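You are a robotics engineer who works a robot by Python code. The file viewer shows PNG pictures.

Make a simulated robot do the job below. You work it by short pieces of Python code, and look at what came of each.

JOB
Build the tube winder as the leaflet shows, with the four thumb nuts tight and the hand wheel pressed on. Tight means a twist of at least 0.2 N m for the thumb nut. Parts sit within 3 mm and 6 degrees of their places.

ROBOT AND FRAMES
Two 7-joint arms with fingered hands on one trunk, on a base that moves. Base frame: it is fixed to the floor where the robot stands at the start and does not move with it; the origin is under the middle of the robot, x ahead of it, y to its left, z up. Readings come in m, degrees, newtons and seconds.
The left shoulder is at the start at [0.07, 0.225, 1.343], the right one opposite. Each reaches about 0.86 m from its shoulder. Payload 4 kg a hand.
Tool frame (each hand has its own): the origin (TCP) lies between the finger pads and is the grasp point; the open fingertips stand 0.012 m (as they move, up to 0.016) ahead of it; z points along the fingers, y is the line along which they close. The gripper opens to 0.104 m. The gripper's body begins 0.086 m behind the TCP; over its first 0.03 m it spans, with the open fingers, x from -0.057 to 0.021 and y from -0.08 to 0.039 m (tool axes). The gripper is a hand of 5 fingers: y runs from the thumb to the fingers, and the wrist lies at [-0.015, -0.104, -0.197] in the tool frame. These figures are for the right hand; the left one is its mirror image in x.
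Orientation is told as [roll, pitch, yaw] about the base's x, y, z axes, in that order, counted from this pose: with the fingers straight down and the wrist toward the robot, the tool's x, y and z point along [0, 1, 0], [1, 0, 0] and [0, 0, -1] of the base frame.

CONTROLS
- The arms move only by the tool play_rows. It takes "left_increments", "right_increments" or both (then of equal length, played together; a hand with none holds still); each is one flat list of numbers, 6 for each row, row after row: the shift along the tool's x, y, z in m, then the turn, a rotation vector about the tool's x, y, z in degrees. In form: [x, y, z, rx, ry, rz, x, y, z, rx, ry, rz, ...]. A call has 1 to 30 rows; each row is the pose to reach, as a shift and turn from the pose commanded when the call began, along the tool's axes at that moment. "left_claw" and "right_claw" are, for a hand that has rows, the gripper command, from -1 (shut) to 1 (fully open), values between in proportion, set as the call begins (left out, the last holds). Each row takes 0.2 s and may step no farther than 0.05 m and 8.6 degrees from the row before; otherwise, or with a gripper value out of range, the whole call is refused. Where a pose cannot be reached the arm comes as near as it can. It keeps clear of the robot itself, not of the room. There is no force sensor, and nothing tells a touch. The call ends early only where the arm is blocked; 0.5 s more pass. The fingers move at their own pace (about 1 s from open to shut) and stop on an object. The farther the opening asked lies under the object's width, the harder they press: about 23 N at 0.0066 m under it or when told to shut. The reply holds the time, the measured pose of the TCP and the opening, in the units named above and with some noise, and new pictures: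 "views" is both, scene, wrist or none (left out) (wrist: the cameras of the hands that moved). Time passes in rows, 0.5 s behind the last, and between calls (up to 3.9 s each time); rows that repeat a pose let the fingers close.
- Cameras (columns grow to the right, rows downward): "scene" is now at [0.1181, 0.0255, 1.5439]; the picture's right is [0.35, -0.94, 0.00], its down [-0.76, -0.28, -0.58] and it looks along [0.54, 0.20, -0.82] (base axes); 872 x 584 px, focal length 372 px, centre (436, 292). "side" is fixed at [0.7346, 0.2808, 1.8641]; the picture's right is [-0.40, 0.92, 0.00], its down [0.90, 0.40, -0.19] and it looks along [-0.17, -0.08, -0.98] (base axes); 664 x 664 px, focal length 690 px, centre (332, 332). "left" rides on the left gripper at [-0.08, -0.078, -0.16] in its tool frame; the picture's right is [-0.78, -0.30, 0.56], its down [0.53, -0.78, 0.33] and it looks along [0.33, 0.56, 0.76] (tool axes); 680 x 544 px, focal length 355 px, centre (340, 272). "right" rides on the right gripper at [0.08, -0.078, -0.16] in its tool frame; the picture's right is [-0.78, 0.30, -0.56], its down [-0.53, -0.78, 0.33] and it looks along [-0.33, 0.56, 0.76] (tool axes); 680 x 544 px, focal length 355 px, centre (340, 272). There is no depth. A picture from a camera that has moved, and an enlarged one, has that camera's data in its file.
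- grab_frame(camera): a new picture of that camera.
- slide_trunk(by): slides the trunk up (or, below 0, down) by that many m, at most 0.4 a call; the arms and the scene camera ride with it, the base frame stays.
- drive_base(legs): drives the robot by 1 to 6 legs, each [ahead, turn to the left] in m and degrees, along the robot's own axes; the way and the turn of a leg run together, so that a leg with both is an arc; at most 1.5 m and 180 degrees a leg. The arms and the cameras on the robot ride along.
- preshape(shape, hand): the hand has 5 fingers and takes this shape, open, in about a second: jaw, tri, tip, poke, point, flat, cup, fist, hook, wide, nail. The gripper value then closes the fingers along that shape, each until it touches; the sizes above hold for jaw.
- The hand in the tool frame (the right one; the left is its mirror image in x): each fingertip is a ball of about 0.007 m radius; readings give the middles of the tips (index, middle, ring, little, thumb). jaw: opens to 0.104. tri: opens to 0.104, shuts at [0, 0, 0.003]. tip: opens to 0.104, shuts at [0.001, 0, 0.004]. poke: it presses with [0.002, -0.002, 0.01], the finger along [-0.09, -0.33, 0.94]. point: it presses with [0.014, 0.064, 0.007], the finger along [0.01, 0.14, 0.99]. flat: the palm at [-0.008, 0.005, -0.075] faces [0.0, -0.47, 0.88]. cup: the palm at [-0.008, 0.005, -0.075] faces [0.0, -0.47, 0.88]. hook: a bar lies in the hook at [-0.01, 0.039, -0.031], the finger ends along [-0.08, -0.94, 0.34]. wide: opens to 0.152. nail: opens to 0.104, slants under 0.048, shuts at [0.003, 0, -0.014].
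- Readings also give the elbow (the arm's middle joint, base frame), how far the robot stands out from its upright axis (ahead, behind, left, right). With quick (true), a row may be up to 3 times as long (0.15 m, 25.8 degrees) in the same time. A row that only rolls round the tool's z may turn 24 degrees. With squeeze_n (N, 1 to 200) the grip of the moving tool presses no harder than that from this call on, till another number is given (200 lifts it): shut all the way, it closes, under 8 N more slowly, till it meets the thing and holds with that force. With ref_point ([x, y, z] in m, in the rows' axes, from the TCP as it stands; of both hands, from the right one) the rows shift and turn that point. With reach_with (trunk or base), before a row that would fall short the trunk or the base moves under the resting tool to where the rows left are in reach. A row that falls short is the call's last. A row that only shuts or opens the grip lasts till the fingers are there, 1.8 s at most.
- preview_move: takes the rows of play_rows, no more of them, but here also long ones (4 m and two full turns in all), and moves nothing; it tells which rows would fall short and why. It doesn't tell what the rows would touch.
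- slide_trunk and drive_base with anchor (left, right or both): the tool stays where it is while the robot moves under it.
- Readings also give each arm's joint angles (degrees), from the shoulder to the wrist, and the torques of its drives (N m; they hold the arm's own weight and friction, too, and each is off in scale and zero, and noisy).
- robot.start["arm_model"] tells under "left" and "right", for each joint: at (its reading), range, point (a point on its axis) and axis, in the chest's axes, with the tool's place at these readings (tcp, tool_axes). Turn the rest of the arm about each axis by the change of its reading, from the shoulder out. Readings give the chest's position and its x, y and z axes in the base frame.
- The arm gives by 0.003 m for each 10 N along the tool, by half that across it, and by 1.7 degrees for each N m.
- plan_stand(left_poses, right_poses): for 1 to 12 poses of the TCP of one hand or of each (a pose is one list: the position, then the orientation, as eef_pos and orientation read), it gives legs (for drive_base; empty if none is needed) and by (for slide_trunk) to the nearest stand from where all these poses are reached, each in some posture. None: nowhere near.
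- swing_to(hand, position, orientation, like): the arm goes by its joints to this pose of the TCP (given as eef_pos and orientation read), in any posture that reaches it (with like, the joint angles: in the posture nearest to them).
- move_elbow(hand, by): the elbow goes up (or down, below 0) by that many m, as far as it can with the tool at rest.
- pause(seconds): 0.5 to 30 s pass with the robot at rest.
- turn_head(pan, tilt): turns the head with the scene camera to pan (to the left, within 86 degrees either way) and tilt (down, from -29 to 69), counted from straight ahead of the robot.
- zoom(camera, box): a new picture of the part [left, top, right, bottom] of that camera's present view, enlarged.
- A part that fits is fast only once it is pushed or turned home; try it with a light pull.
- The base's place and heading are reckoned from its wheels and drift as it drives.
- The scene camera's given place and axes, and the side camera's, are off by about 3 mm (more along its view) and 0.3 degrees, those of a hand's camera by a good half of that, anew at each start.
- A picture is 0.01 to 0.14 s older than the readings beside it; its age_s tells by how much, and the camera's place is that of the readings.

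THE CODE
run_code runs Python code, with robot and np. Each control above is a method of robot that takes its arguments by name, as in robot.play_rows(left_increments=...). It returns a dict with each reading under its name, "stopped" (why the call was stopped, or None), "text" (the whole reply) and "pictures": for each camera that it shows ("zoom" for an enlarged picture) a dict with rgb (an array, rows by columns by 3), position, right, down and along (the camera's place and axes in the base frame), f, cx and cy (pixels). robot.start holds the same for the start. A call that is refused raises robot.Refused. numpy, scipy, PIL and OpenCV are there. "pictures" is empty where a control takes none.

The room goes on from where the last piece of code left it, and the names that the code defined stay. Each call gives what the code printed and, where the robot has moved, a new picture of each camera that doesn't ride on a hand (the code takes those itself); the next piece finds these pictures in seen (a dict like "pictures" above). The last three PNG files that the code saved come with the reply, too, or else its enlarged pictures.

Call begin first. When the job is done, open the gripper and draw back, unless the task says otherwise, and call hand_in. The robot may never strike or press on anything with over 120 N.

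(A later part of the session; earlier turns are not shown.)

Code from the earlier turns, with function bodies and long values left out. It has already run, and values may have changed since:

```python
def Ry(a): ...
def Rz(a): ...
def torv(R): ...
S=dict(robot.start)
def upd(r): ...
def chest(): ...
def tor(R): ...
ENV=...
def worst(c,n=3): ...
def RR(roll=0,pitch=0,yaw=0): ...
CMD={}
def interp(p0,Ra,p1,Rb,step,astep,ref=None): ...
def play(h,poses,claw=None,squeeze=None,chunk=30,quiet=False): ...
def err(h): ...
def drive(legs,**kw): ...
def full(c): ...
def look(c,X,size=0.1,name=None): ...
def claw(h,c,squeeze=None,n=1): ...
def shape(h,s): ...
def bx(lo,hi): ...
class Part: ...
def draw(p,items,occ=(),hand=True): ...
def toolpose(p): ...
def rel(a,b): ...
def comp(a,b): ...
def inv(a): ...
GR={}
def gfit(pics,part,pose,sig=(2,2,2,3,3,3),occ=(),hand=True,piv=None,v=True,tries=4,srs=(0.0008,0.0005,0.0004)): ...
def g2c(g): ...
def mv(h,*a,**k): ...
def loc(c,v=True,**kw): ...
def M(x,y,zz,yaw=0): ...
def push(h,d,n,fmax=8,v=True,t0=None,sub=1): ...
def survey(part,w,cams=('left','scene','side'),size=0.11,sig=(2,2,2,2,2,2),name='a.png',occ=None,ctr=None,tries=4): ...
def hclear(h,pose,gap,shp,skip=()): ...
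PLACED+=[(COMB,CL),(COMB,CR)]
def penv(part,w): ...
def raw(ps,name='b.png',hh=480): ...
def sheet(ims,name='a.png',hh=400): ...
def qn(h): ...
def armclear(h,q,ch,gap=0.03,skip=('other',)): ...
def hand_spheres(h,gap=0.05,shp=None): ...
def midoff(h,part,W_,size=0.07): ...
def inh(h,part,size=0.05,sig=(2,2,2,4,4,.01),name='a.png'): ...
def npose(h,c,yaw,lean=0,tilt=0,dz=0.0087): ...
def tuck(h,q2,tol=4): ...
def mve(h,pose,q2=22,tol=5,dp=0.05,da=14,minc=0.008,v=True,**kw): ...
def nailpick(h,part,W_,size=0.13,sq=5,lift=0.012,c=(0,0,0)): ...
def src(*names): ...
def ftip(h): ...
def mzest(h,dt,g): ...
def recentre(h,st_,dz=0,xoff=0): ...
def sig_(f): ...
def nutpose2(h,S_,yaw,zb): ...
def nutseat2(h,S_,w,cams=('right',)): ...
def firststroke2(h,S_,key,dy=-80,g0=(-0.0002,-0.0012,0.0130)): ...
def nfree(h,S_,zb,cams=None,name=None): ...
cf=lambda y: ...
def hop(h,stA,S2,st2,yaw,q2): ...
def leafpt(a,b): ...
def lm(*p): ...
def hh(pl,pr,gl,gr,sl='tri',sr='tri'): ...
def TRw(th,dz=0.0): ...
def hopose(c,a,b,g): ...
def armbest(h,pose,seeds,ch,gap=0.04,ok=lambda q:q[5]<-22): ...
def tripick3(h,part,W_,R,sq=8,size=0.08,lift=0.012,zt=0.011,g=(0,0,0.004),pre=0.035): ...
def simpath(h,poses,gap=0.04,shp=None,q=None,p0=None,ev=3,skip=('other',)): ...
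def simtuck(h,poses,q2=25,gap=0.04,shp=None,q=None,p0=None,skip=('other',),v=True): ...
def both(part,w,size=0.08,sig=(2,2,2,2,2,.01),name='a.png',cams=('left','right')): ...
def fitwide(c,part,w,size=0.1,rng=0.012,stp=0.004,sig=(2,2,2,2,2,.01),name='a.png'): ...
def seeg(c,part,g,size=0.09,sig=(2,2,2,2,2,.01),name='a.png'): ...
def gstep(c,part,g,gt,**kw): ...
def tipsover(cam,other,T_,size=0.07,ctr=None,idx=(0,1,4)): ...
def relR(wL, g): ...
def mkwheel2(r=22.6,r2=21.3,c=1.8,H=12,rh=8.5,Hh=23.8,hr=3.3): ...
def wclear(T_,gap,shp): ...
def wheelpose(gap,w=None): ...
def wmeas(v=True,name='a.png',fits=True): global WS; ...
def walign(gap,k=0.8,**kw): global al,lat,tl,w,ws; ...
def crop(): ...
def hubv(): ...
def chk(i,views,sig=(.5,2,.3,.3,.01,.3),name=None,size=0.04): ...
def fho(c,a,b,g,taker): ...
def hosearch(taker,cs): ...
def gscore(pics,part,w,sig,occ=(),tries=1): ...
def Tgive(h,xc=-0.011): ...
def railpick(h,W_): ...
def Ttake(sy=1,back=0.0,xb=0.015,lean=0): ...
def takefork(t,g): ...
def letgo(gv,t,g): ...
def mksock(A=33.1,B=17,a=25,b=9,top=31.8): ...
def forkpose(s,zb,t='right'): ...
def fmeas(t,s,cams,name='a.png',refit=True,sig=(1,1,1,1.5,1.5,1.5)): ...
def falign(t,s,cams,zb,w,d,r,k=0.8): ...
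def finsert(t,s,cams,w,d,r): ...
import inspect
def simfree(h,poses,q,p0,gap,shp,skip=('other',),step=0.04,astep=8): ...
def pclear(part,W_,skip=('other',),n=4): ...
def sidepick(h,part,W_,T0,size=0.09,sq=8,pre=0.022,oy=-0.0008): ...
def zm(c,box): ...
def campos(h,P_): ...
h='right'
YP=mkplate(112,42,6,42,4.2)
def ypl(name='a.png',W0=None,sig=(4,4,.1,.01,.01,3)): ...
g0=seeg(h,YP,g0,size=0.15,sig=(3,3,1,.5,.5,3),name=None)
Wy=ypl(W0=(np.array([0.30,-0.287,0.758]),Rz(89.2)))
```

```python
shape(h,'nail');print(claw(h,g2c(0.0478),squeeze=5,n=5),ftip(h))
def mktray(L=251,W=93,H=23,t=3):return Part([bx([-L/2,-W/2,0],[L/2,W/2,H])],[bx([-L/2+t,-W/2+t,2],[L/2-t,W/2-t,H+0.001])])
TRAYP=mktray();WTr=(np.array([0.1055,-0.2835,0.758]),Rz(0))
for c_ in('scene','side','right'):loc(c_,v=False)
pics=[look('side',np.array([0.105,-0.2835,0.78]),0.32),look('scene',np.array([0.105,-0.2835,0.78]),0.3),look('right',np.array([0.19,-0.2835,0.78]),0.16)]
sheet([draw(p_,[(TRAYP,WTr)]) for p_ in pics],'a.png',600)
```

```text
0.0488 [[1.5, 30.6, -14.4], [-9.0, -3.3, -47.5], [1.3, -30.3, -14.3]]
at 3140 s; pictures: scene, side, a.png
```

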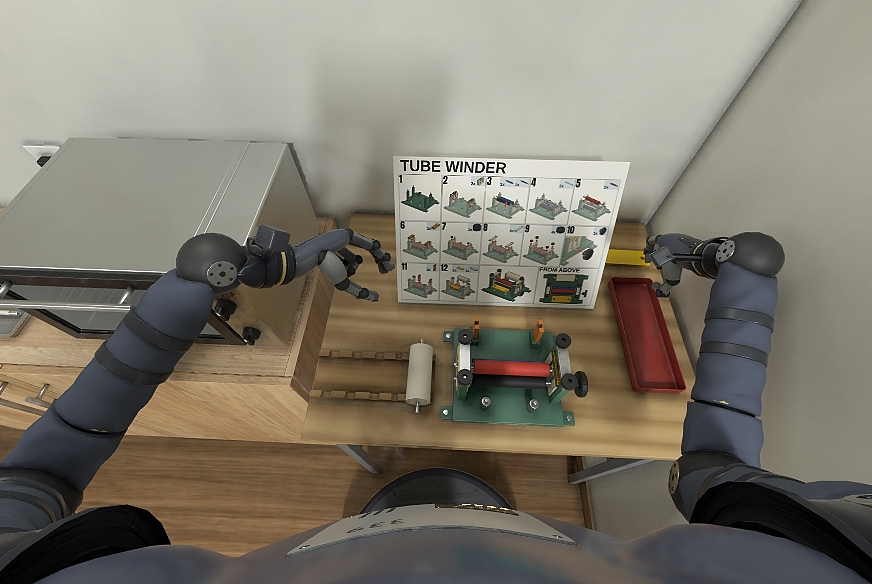

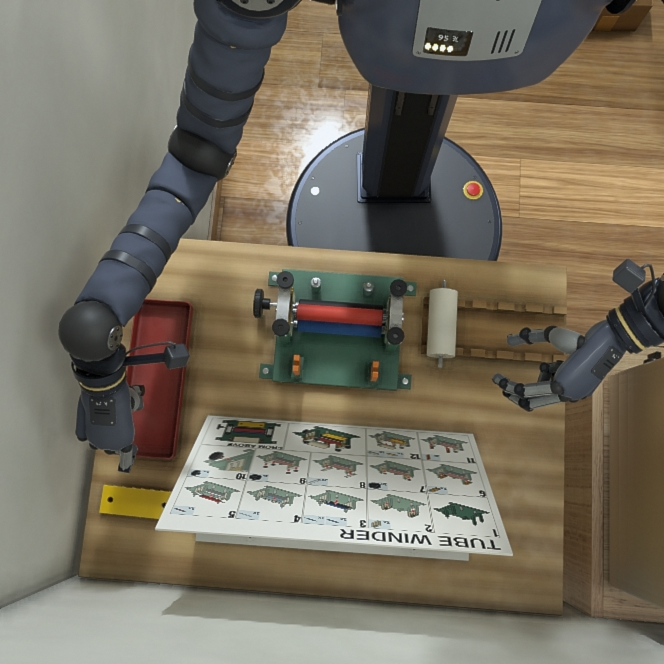

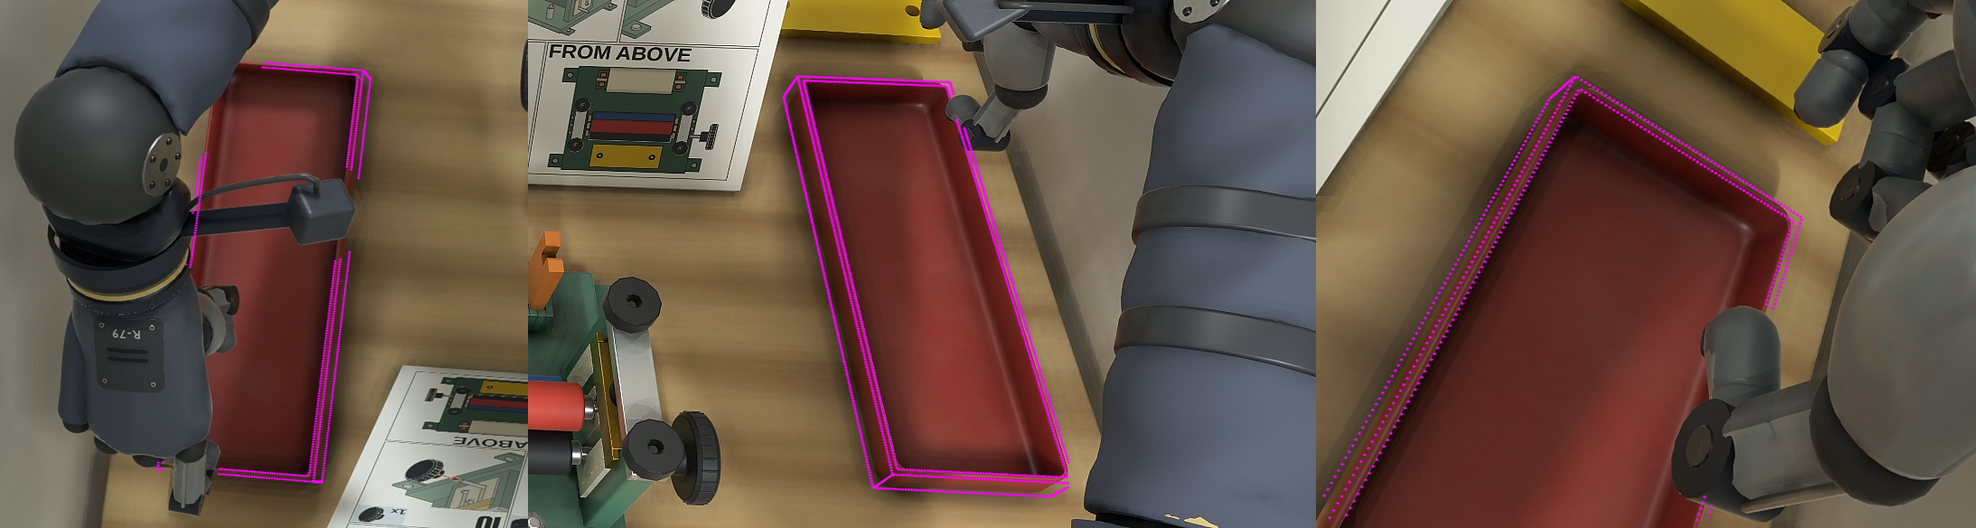

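```python
ENV.pop('yplate',None)
Pn=npose(h,Wy[0],-1.3)
mve(h,(np.array([0.26,-0.287,0.82]),Pn[1]),q2=14,dp=0.03)
mve(h,(Pn[0]+[0,0,0.028],Pn[1]),q2=14,dp=0.03,minc=0.004)
w=nailpick(h,YP,Wy,size=0.15,lift=0.007,sq=6)
print(S['time'],w[0][2]-Wy[0][2],w[1][:,2].round(3))
upd(robot.pause(seconds=1.5));w=inh(h,YP,size=0.15,sig=(1.5,1.5,1.5,4,4,3));print(S['time'],w[0][2]-Wy[0][2],w[1][:,2].round(3),ftip(h))
```

```text
right [ 0.2599 -0.287   0.8202] [ 0.  -0.  -1.3] q [ 22.  19.  18.  74.  20. -65. -17.] (0.041, 'rwall', 'fore6') [(0.0326, 'rwall', 13), (0.0462, 'tray', 19)] err [-0.7 -0.   1.6]
right [ 0.2996 -0.2921  0.7803] [ 0.  -0.  -1.3] q [ 31.  19.  15.  54.  20. -54. -21.] (0.035, 'rwall', 'fore6') [(0.019, 'leaf', 3), (0.0221, 'tray', 17)] err [ 0.4 -1.4  1.1]
gfit [ 301.  -289.1  758.6] [-0.16 -0.18 88.72] scores [0.73, 0.73, 0.73, 0.73, 0.73, 0.73] final 0.72
true-cmd [-0.7 -0.2 -0.7]
mid-part [-0.4 -2.2 35.5] tool [ -2.3  -0.3 -35.5] [ 0.4 -1.4  1.1]
gfit [ 301.3 -288.8  758.5] [-0.28 -0.13 88.72] scores [0.77, 0.77, 0.77, 0.77, 0.77, 0.77] final 0.75
true-cmd [-1.2  1.  -1. ]
mid-part [-0.4  1.2 13.2] tool [  1.1  -0.4 -13.2] [-0.4  1.1 -0.3]
1.6 [-0.0, 0.0, 0.0] [0.4, 1.5, 0.6]
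3.3 [-1.8, 1.1, 0.9] [0.9, -0.6, 1.5]
4.9 [-1.7, 0.7, 0.6] [1.4, -1.0, 1.4]
6.6 [-2.3, 0.8, 3.4] [1.3, -1.1, 2.7]
8.2 [3.4, -0.2, 4.0] [2.0, -0.7, 4.4]
gfit [ 300.2 -289.3  758.5] [-0.28 -0.19 88.72] scores [0.82, 0.82, 0.82, 0.82, 0.82, 0.82] final 0.79
true-cmd [0.7 0.3 3.3]
mid-part [0.7 0.1 9.6] tool [ 0.1  0.7 -9.6] [ 2.  -0.7  4.4]
gap 0.0373 [[0.0024, 0.0263, -0.0143], [0.0008, -0.0272, -0.0147]] [-0.2 -0.7 -0.3]
gfit [ 300.2 -288.9  758.2] [-0.   -0.   88.84] scores [0.83, 0.83, 0.83, 0.83, 0.83, 0.83] final 0.83
true-cmd [0.1 0.1 0.5]
gfit [ 301.7 -287.1  764.7] [-0.81 -0.41 89.18] scores [0.78, 0.78, 0.77, 0.77, 0.77] final 0.76
inh [ 1.1 -0.7 -4.9] axis [-0.01  -0.012 -1.   ] moved [ 0.3 -0.1 -0.4] [-0.7  0.4 -0.5] gap 0.0371
3151.8 0.006762296957290248 [-0.014 -0.007  1.   ]
gfit [ 301.4 -287.2  764.8] [-0.75 -0.41 89.09] scores [0.77, 0.77, 0.77, 0.77, 0.77] final 0.76
inh [ 1.2 -0.8 -5.1] axis [-0.01  -0.011 -1.   ] moved [ 0.  -0.1 -0.2] [ 0.  -0.   0.1] gap 0.0371
3153.3 0.006769639519073611 [-0.013 -0.007  1.   ] [[2.4, 26.3, -14.3], [-9.5, -2.8, -59.2], [0.8, -27.2, -14.7]]
at 3153 s; pictures: scene, side, a.png
```

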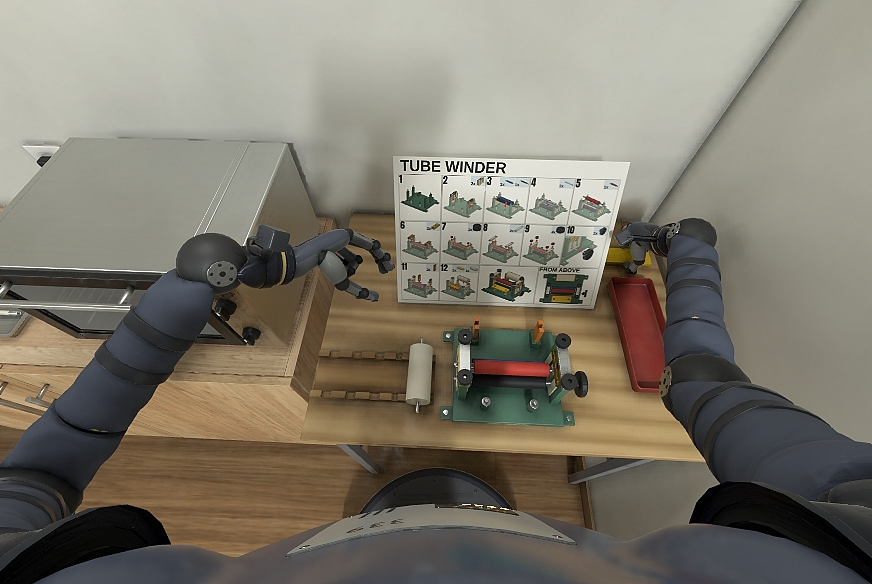

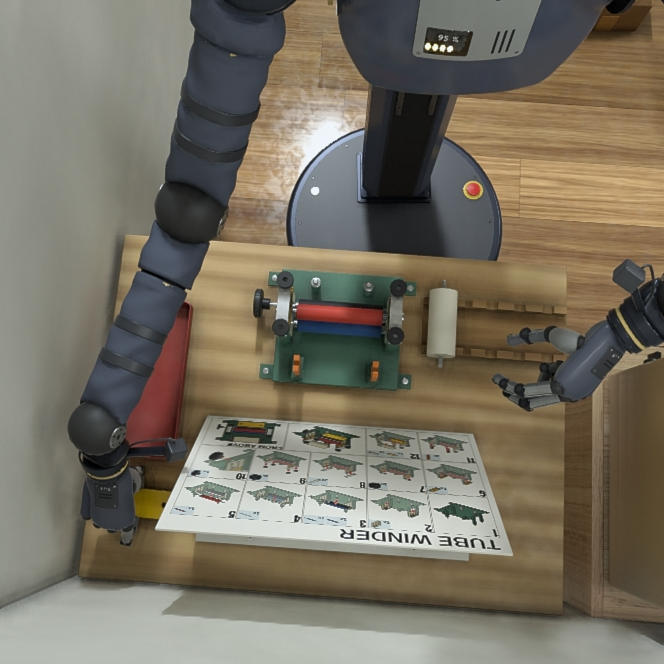

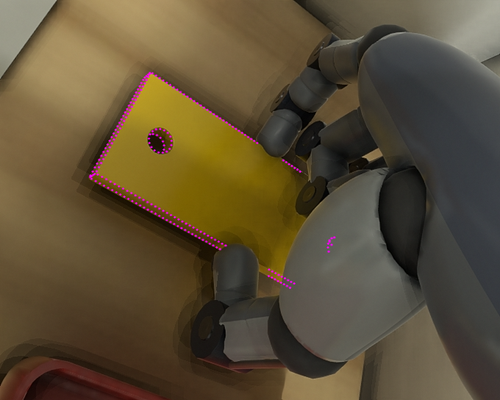

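```python
WYT=(np.array([0.15,-0.2835,0.781]),Rz(90))
Rt=RR(0,0,-0.4);pt=WYT[0]-Rt@GR[h][0]
way=[(CMD[h][0]+[-0.002,0,0.036],CMD[h][1]),(pt+[0,0,0.018],Rt),(pt+[0,0,0.006],Rt)]
L=[];pv=CMD[h]
for P_,st_ in zip(way,(0.009,0.025,0.006)):L+=list(interp(*pv,*P_,st_,7));pv=P_
r_=play(h,L);print(len(L),err(h),qn(h).round(),S['right_finger_gap'],armclear(h,qn(h),chest()))
loc(h,v=False);w=inh(h,YP,size=0.15,sig=(1.5,1.5,1.5,4,4,3));print('over rest',((w[0]-WYT[0])*1000).round(1),torv(w[1]@WYT[1].T).round(1))
d=w[0]-WYT[0]
if np.abs(d[:2]).max()<0.004 and d[2]<0.01:
    print(push(h,[0,-d[1]*0.5,-d[2]-0.002],5,fmax=2.5))
    loc(h,v=False);w=inh(h,YP,size=0.15,sig=(1.5,1.5,1.5,4,4,3));print('over rest',((w[0]-WYT[0])*1000).round(1),torv(w[1]@WYT[1].T).round(1))
```

```text
13 (array([ 1.2, -0.2,  0.4]), array([ 0.2 , -0.  ,  0.14])) [  2.  16.  24.  92.  25. -64. -19.] 0.0371 (0.04, 'rwall', 'fore6')
gfit [ 150.2 -282.4  787.1] [-0.28 -0.43 90.37] scores [0.83, 0.82, 0.82, 0.82, 0.82] final 0.81
inh [ 1.2 -0.8 -5.4] axis [-0.008 -0.008 -1.   ] moved [ 0.1 -0.1 -0.3] [ 0.2 -0.1 -0.3] gap 0.0371
over rest [0.2 1.1 6.1] [ 0.4 -0.3  0.4]
1.6 [-0.0, 0.0, 0.0] [1.9, 1.6, 0.9]
3.2 [2.5, -3.0, -0.0] [0.5, 1.6, 0.0]
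4.9 [-1.0, -1.8, 1.8] [0.9, 0.7, 1.2]
6.5 [0.0, -2.5, 3.2] [1.0, 0.8, 2.3]
contact at (np.float64(6.5), [0.0, -2.5, 3.2], [1.0, 0.8, 2.3])
False
gfit [ 150.9 -282.4  784. ] [-0.07 -0.73 90.34] scores [0.84, 0.84, 0.84, 0.84, 0.84] final 0.82
inh [ 1.2 -0.6 -6.1] axis [-0.013 -0.    -1.   ] moved [-0.   0.3 -0.6] [ 0.4  0.3 -0. ] gap 0.0374
over rest [0.9 1.1 3. ] [ 0.7 -0.1  0.3]
at 3158 s; pictures: scene, side, a.png
```

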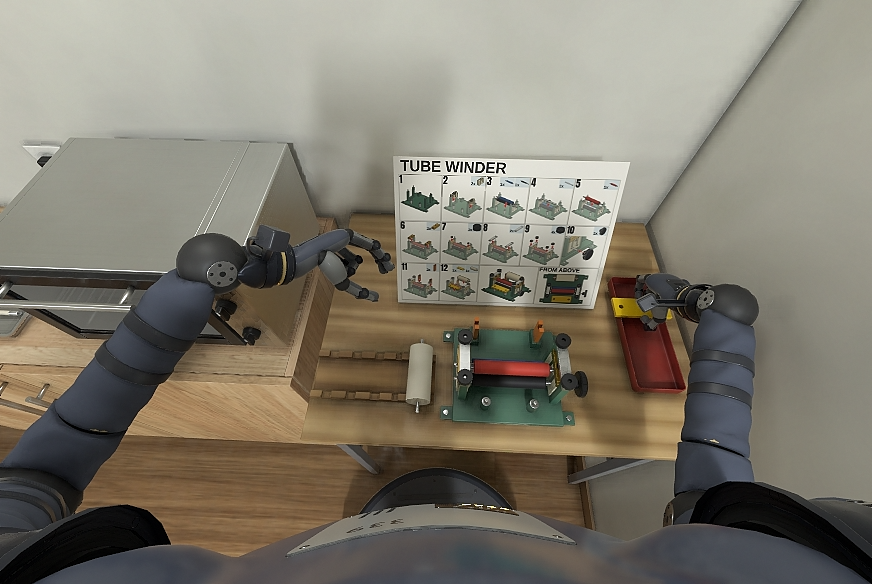

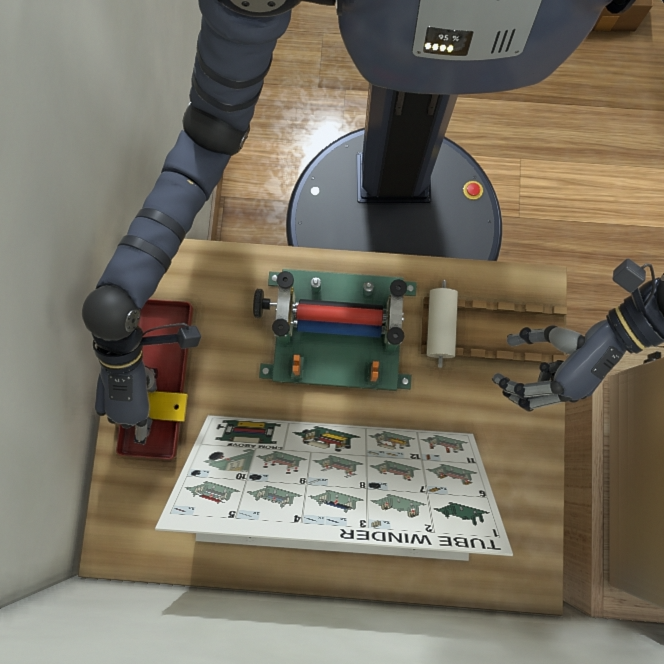

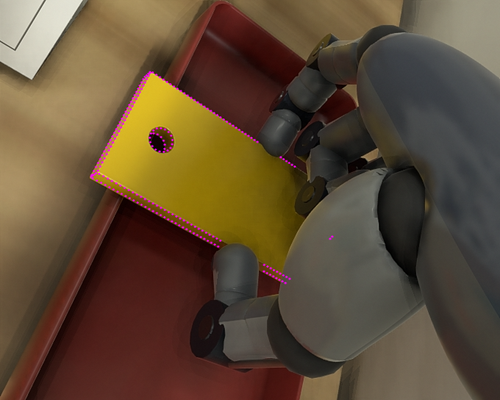

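```python
gN=GR[h]
mv(h,d=[0,0,0.0012],free=False,check=False,v=False)
print(claw(h,g2c(0.049),n=5))
mv(h,d=[0,0,0.02],free=False,check=False,v=False,step=0.006)
mve(h,(np.array([0.12,-0.275,0.86]),RR(0,0,0)),q2=15,dp=0.03)
WY3=survey(YP,w,cams=('right','side','scene'),size=0.16,sig=(2,2,2,1,1,2),occ=[]);print(WY3[0])
for k,i in(('black',2),('blue',3),('tube',4),('red',5)):ENV[k]=penv(*PLACED[i])
def seat(lean,dz=0):
    R=M(0,0,0)[1]@Ry(-lean)@Rz(90);return M(-54,0,45+dz+7.5*np.sin(np.radians(abs(lean))))[0],R
Tt=(np.array([0,0,0.003+0.0037]),RR(0,0,-90))
for lean in(0,8,12,16):
  for dz in(0,3):
    W_=seat(lean,dz)
    print(lean,dz,'tri',tor(comp(W_,Tt)[1]).round(),worst(hclear(h,comp(W_,Tt),0.040,'tri',('other','pins')),2),' nail',worst(hclear(h,comp(W_,inv(gN)),0.038,'nail',('other','pins')),2))
```

```text
0.0496
right [ 0.1202 -0.2749  0.8601] [ 0. -0.  0.] q [ -1.  17.  26. 109.  26. -78. -14.] (0.049, 'rwall', 'fore6') [(0.0451, 'rwall', 7), (0.083, 'leaf', 24)] err [1.4 1.2 1.1]
gfit [ 150.  -283.1  783.9] [ 0.29 -0.27 90.09] scores [0.86, 0.86, 0.86, 0.86] final 0.85
[ 0.15   -0.2831  0.7839]
0 0 tri [ 0. -0.  0.] [(-0.0107, 'red', 32), (-0.0053, 'black', 34)]  nail [(-0.01, 'red', 25), (-0.0018, 'black', 26)]
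0 3 tri [ 0. -0.  0.] [(-0.009, 'red', 32), (-0.0031, 'black', 26)]  nail [(-0.0092, 'red', 24), (0.0004, 'black', 26)]
8 0 tri [ 0. -8.  0.] [(-0.0043, 'red', 31), (-0.0015, 'black', 26)]  nail [(-0.0063, 'red', 24), (0.0026, 'black', 26)]
8 3 tri [ 0. -8.  0.] [(-0.0045, 'red', 31), (0.0006, 'black', 26)]  nail [(-0.0055, 'red', 24), (0.005, 'black', 26)]
12 0 tri [  0. -12.   0.] [(-0.0031, 'red', 31), (0.0005, 'black', 26)]  nail [(-0.0038, 'red', 24), (0.0049, 'black', 26)]
12 3 tri [  0. -12.   0.] [(-0.0027, 'red', 31), (0.0027, 'black', 26)]  nail [(-0.0025, 'red', 24), (0.0074, 'black', 26)]
16 0 tri [  0. -16.   0.] [(-0.0012, 'red', 31), (0.0026, 'black', 26)]  nail [(-0.0007, 'red', 24), (0.0073, 'black', 26)]
16 3 tri [  0. -16.   0.] [(-0.0004, 'red', 31), (0.0049, 'black', 26)]  nail [(0.0008, 'red', 24), (0.0098, 'black', 26)]
at 3164 s; pictures: scene, side, a.png
```

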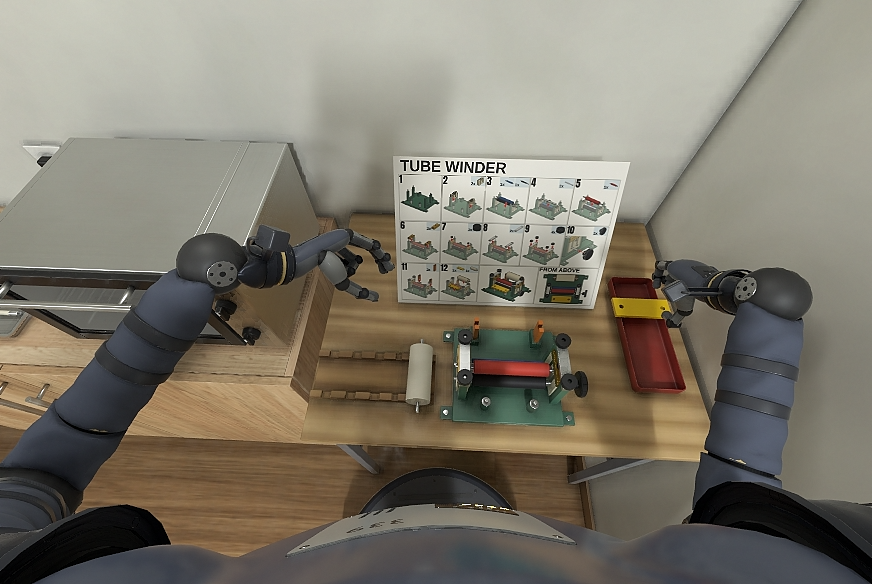

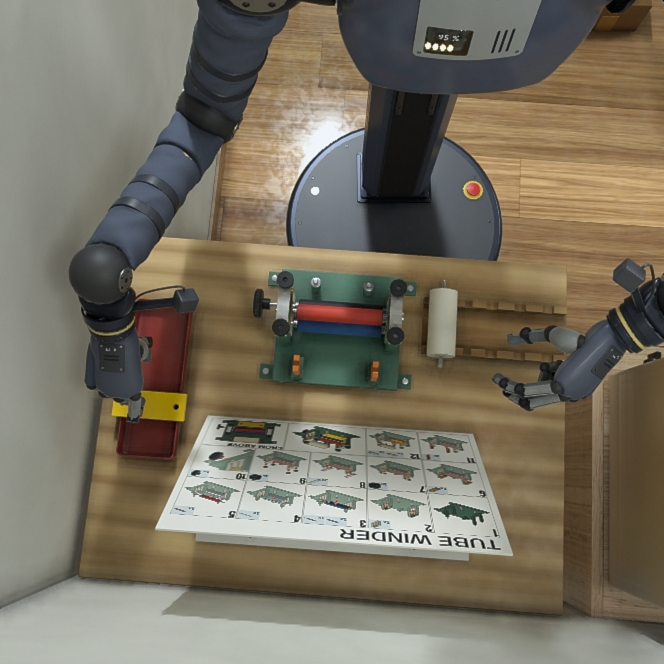

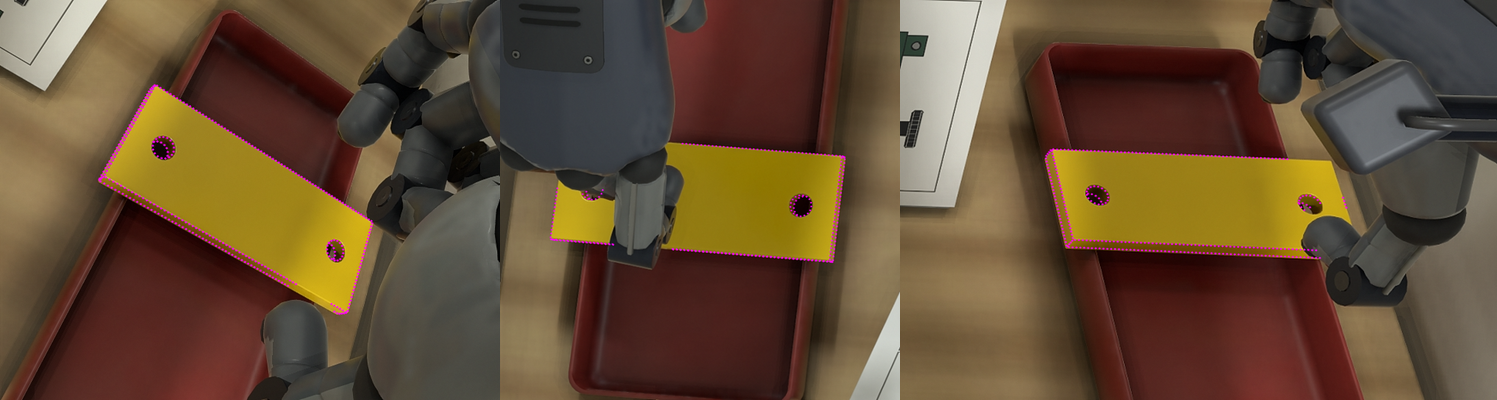

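```python
shape(h,'tri');print(claw(h,g2c(0.054),squeeze=8,n=4),ftip(h))
WY3=(WY3[0],Rz(90.1))
Tt=(np.array([0,0,0.0075]),RR(0,0,-90));P_=comp(WY3,Tt);print(P_[0],tor(P_[1]),worst(hclear(h,P_,0.054,'tri',('other','tray')),3))
Hs,Hr=hand_spheres(h,0.054,'tri');X=P_[0]+Hs@P_[1].T;WTr=(np.array([0.1055,-0.2835,0.758]),Rz(0));TRAYP=mktray(H=26);print('tray',(TRAYP.sdf((X-WTr[0])@WTr[1])-Hr).min())
mve(h,(P_[0]+[0,0,0.04],P_[1]),q2=15,dp=0.03,minc=0.004)
sidepick(h,YP,WY3,Tt,size=0.15,sq=9,oy=-0.0005)
```

```text
0.0543 [[8.1, 34.4, 3.9], [-8.4, 33.7, 3.4], [0.0, -35.2, 2.9]]
[ 0.15   -0.2831  0.7914] [0.  0.  0.1] [(0.0224, 'table', 26), (0.0369, 'rwall', 7), (0.0695, 'leaf', 22)]
tray -0.0035646111818045953
right [ 0.1498 -0.283   0.8314] [0.  0.  0.1] q [  2.  17.  24.  99.  26. -73. -16.] (0.043, 'rwall', 'fore6') [(0.0369, 'rwall', 7), (0.0384, 'tray', 33)] err [-1.1  0.9  0.1]
gfit [ 149.6 -283.7  784.6] [ 0.25 -0.48 90.3 ] scores [0.76, 0.76, 0.76, 0.76, 0.76] final 0.75
right [ 0.2 -0.1 29.8] [-0.006  0.004 -1.   ] [ 1.    -0.003 -0.006]
gfit [ 151.3 -282.1  784.5] [ 0.19 -0.39 90.26] scores [0.73, 0.72, 0.72, 0.72, 0.72] final 0.72
right [-0.7 -0.5 15.1] [-0.006  0.004 -1.   ] [ 1.    -0.002 -0.006]
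gfit [ 152.  -283.   784.4] [ 0.3  -0.6  90.39] scores [0.77, 0.76, 0.76, 0.76, 0.76] final 0.75
right [-0.  -0.7  6.8] [ 0.002 -0.006 -1.   ] [ 1.    -0.003  0.002]
0.0366 [[7.9, 24.7, 3.6], [-8.0, 24.6, 4.4], [-0.4, -27.2, 2.8]]
gfit [ 149.6 -283.1  792.7] [ 0.56 -1.68 90.19] scores [0.78, 0.78, 0.78, 0.78, 0.78] final 0.77
right [ 0.1 -1.6  7. ] [-0.019 -0.    -1.   ] [ 1.    -0.001 -0.019]
gfit [ 149.6 -283.3  793. ] [ 0.56  0.64 90.42] scores [0.79, 0.79, 0.79, 0.79, 0.78] final 0.78
right [-0.2 -1.7  6.5] [ 0.022 -0.    -1.   ] [ 1.    -0.004  0.022]
at 3178 s; pictures: scene, side, a.png
```

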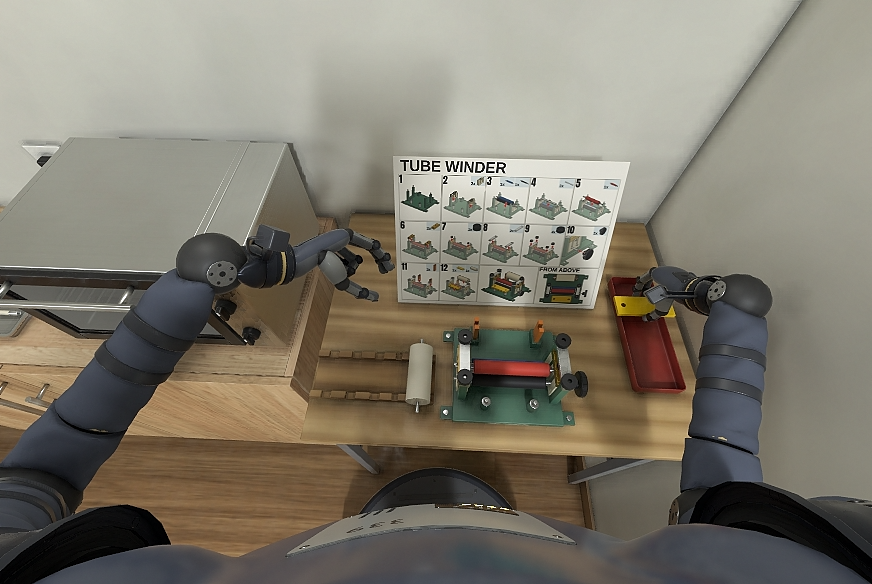

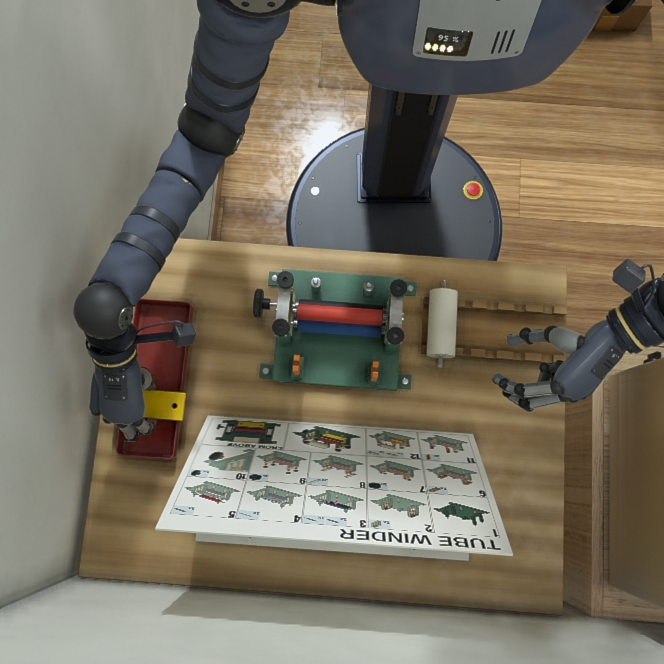

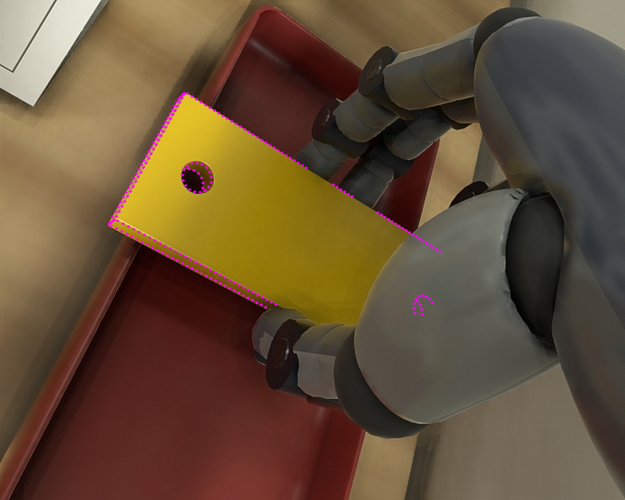

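```python
for i in range(3):
    upd(robot.pause(seconds=2));GR[h]=seeg(h,YP,GR[h],size=0.15,sig=(1,1,1,2,2,2),name=None);print(S['right_finger_gap'],ftip(h))
c0=comp(CMD[h],GR[h])[0]
raw([look('right',c0,0.08),look('scene',c0,0.14),look('left',c0,0.16)],'a.png',500)
```

```text
gfit [ 149.5 -283.3  793.2] [ 0.62  1.18 90.16] scores [0.8, 0.8, 0.8, 0.8, 0.8] final 0.79
right [-0.2 -1.8  6.3] [ 0.031  0.001 -1.   ] [1.    0.    0.031]
0.0379 [[9.0, 24.8, 4.0], [-8.5, 25.0, 3.1], [-0.4, -27.2, 2.8]]
gfit [ 149.4 -283.3  793.2] [ 1.03 -0.45 90.55] scores [0.8, 0.8, 0.8, 0.8, 0.8] final 0.79
right [-0.2 -2.   6.3] [ 0.003  0.008 -1.   ] [ 1.    -0.007  0.003]
0.0368 [[9.0, 24.8, 4.0], [-9.3, 24.5, 4.0], [-0.4, -27.2, 2.8]]
gfit [ 149.2 -283.2  793.5] [ 1.31 -0.29 90.48] scores [0.8, 0.8, 0.8, 0.8, 0.8] final 0.79
right [-0.1 -2.2  6. ] [ 0.005  0.013 -1.   ] [ 1.    -0.005  0.005]
0.0368 [[9.0, 24.8, 4.0], [-9.3, 24.5, 4.0], [-0.4, -27.2, 2.8]]
at 3184 s; pictures: scene, side, a.png
```

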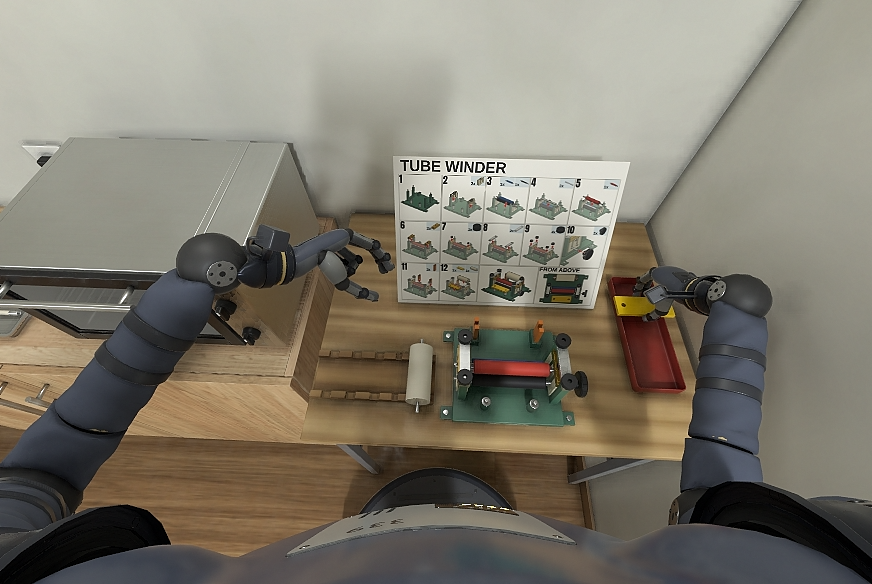

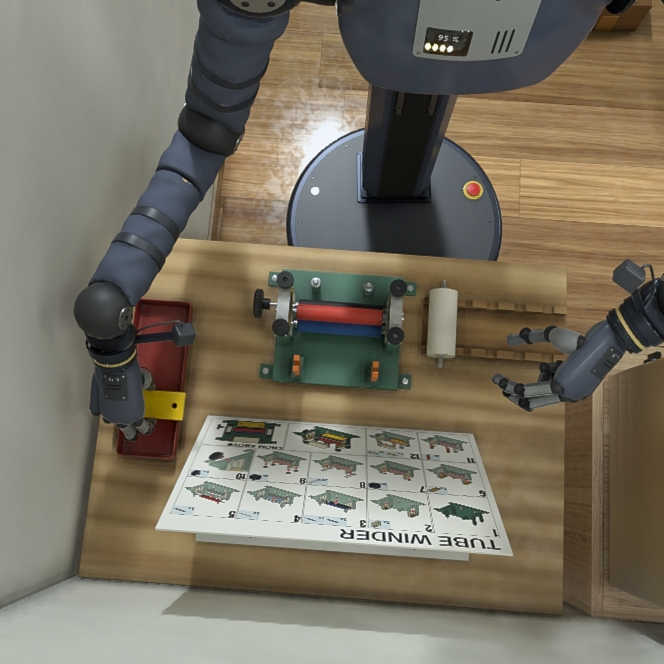

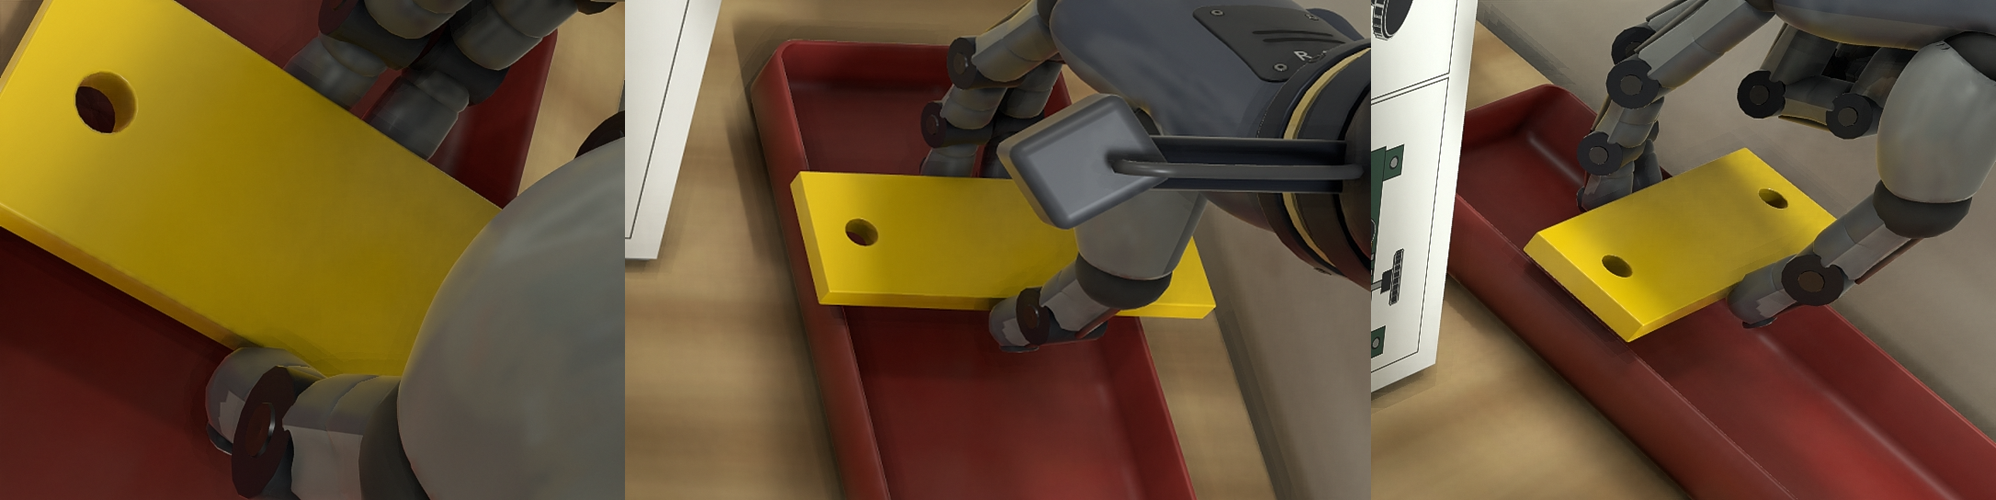

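```python
mv(h,d=[0,0,-0.006],free=False,check=False,v=False,step=0.003)
print(push(h,[0,0,-0.006],5,fmax=2.5,v=False))
mv(h,d=[0,0,0.001],free=False,check=False,v=False)
print(claw(h,g2c(0.054),n=4))
mv(h,d=[0,0,0.012],free=False,check=False,v=False,step=0.005)
WY3=survey(YP,WY3,cams=('right','left','scene'),size=0.16,sig=(2,2,2,1,1,2),occ=[],name=None)
WY3=(WY3[0],Rz(np.degrees(np.arctan2(WY3[1][1,0],WY3[1][0,0]))))
Tt=(np.array([0,0,0.0098]),RR(0,0,-90))
sidepick(h,YP,WY3,Tt,size=0.15,sq=8,oy=-0.001)
for i in range(2):
    upd(robot.pause(seconds=3));GR[h]=seeg(h,YP,GR[h],size=0.15,sig=(1,1,1,2,2,2),name=None);print(S['right_finger_gap'],ftip(h))
c0=comp(CMD[h],GR[h])[0]
raw([look('right',c0,0.08),look('scene',c0,0.14),look('left',c0,0.12)],'a.png',500)
```

```text
contact at (np.float64(4.8), [0.8, -0.7, 3.7], [0.5, -0.7, 1.6])
False
0.0538
gfit [ 148.  -284.   784.1] [ 0.29 -0.14 90.15] scores [0.81, 0.81, 0.81, 0.81] final 0.8
gfit [ 148.9 -283.3  783. ] [ 0.06 -0.53 90.41] scores [0.75, 0.75, 0.75, 0.75, 0.75] final 0.74
right [-0.8  0.6 31.6] [-0.007  0.004 -1.   ] [ 1.    -0.004 -0.007]
gfit [ 148.7 -284.6  783. ] [ 0.27 -0.46 90.3 ] scores [0.73, 0.73, 0.73, 0.73, 0.73] final 0.72
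right [ 0.5 -2.1 18.2] [-0.005  0.004 -1.   ] [ 1.    -0.003 -0.005]
gfit [ 148.6 -284.7  784. ] [ 0.25 -0.7  90.42] scores [0.79, 0.79, 0.79, 0.79, 0.79] final 0.78
right [ 0.6 -0.6  9.3] [-0.001 -0.004 -1.   ] [ 1.     0.004 -0.002]
0.038 [[7.8, 25.4, 3.7], [-7.9, 24.5, 4.2], [-0.2, -28.0, 2.5]]
gfit [ 148.1 -283.5  791.9] [ 0.71 -1.43 90.88] scores [0.76, 0.76, 0.76, 0.75, 0.75] final 0.75
right [ 0.7 -2.   9.3] [-0.013  0.001 -1.   ] [ 1.    -0.004 -0.013]
gfit [ 148.  -283.1  792. ] [ 0.47 -0.25 89.08] scores [0.78, 0.78, 0.78, 0.78, 0.78] final 0.77
right [ 1.1 -2.2  9.1] [ 0.007 -0.003 -1.   ] [1.    0.028 0.007]
gfit [ 147.9 -283.4  792.2] [ 0.65 -0.42 90.38] scores [0.8, 0.8, 0.8, 0.8, 0.8] final 0.79
right [ 0.8 -2.4  8.8] [ 0.004  0.    -1.   ] [1.    0.005 0.004]
0.0375 [[8.7, 25.4, 4.6], [-8.2, 25.4, 3.9], [-0.2, -27.8, 2.8]]
gfit [ 147.8 -283.6  792.3] [ 0.78 -0.5  90.91] scores [0.8, 0.8, 0.8, 0.8, 0.8] final 0.79
right [ 0.6 -2.4  8.8] [ 0.003  0.002 -1.   ] [ 1.    -0.004  0.003]
0.0375 [[8.7, 25.4, 4.6], [-8.2, 25.4, 3.9], [-0.2, -27.8, 2.8]]
at 3205 s; pictures: scene, side, a.png
```

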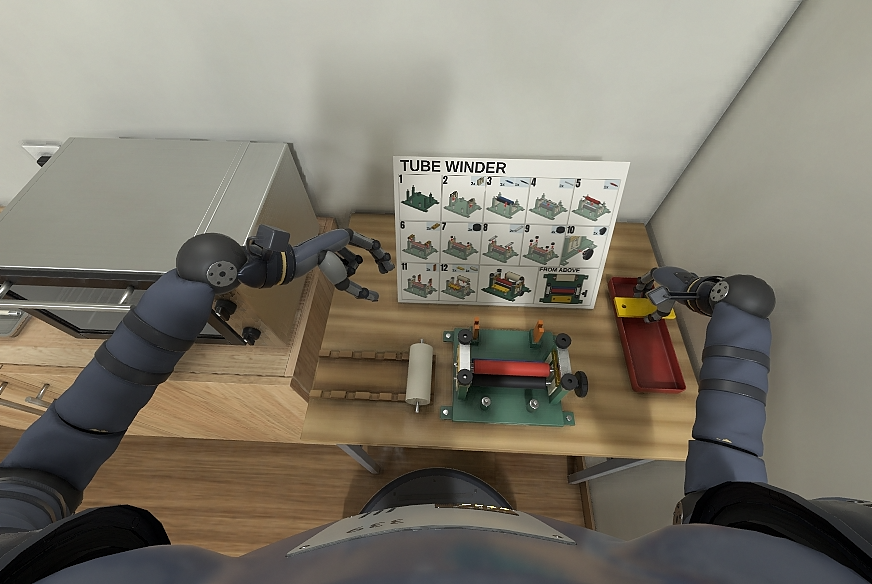

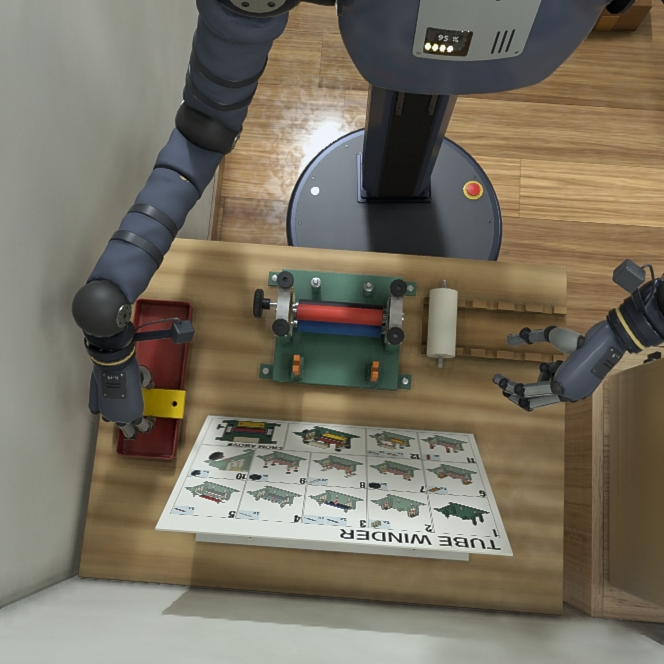

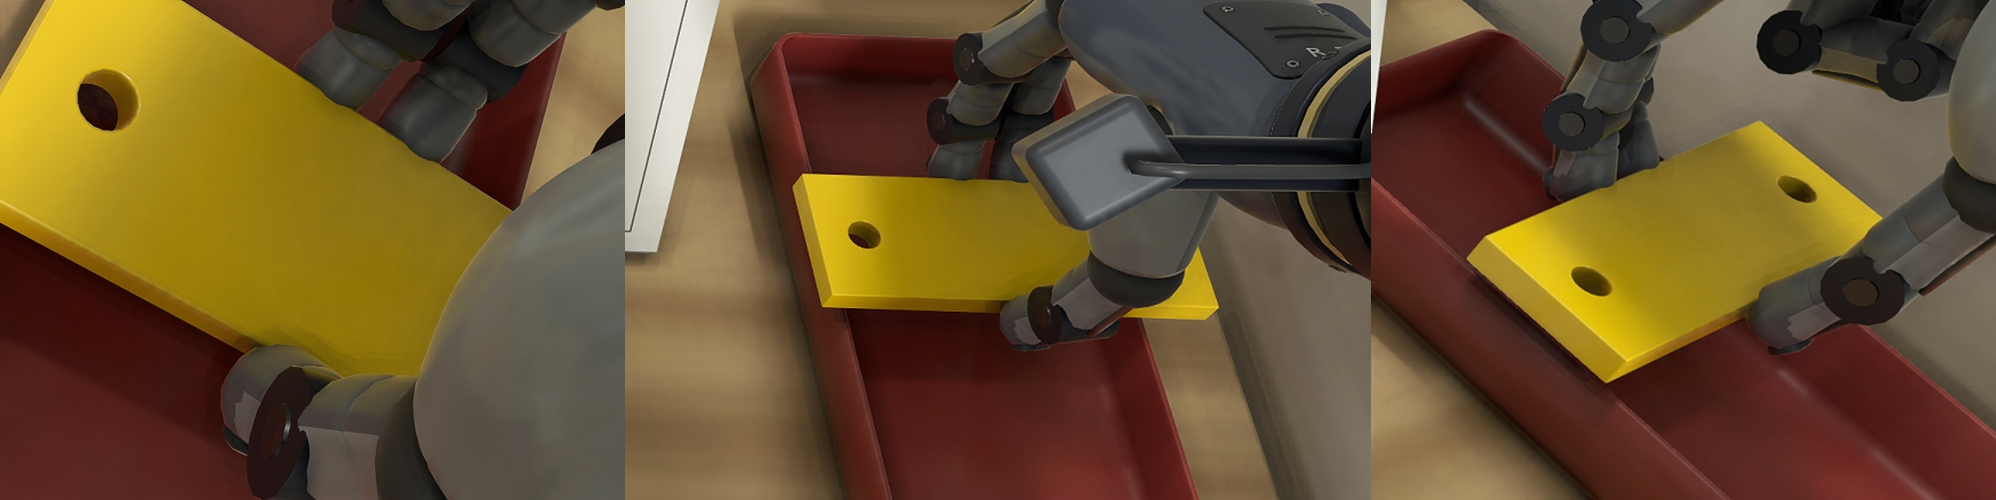

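```python
ch=chest()
for lean in(18,):
  W_=seat(lean,2);P_=comp(W_,inv(GR[h]));print(P_[0],tor(P_[1]),worst(hclear(h,P_,0.038,'tri',('other','pins')),4))
  for bk in(0,0.06,0.12,0.18):
    for dz in(0.0,0.08,0.14):
      ch2=(ch[0]+ch[1]@[-bk,0,0]+[0,0,dz],ch[1]);print(bk,dz,armbest(h,P_,[[-10,20,-20,125,0,-70,20],[-25,30,-40,120,-20,-50,40]],ch2))
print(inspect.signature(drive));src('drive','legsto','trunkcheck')
```

```text
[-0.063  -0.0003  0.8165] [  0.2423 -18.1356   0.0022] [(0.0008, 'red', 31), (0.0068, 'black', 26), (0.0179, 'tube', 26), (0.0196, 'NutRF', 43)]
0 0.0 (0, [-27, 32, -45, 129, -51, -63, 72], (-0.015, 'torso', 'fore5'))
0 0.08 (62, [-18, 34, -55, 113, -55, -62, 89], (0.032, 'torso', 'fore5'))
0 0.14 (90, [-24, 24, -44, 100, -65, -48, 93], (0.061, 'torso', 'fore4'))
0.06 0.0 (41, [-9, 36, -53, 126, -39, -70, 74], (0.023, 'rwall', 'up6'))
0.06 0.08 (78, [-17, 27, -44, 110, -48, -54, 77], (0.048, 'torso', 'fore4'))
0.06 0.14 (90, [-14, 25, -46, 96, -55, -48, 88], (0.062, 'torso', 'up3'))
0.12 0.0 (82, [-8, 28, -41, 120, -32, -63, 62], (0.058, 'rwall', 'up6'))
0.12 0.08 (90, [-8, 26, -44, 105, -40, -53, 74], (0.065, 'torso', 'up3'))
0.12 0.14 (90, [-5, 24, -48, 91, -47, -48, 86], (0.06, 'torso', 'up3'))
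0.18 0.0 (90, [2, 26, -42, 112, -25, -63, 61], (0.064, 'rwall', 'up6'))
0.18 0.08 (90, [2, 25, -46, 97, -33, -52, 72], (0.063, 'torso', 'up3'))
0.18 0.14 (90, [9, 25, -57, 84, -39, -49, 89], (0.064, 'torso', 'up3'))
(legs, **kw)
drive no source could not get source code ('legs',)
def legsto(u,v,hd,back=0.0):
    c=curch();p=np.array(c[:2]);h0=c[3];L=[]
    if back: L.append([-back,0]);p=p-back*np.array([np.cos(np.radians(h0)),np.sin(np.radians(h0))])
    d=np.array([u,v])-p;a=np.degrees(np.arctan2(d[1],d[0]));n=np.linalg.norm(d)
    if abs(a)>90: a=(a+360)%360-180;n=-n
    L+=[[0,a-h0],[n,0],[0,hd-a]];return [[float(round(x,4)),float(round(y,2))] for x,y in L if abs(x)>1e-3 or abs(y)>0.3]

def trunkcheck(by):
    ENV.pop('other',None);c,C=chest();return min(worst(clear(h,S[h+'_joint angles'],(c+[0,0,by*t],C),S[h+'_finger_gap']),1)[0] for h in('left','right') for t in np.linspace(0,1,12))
at 3205 s; pictures: none, as the robot has not moved
```

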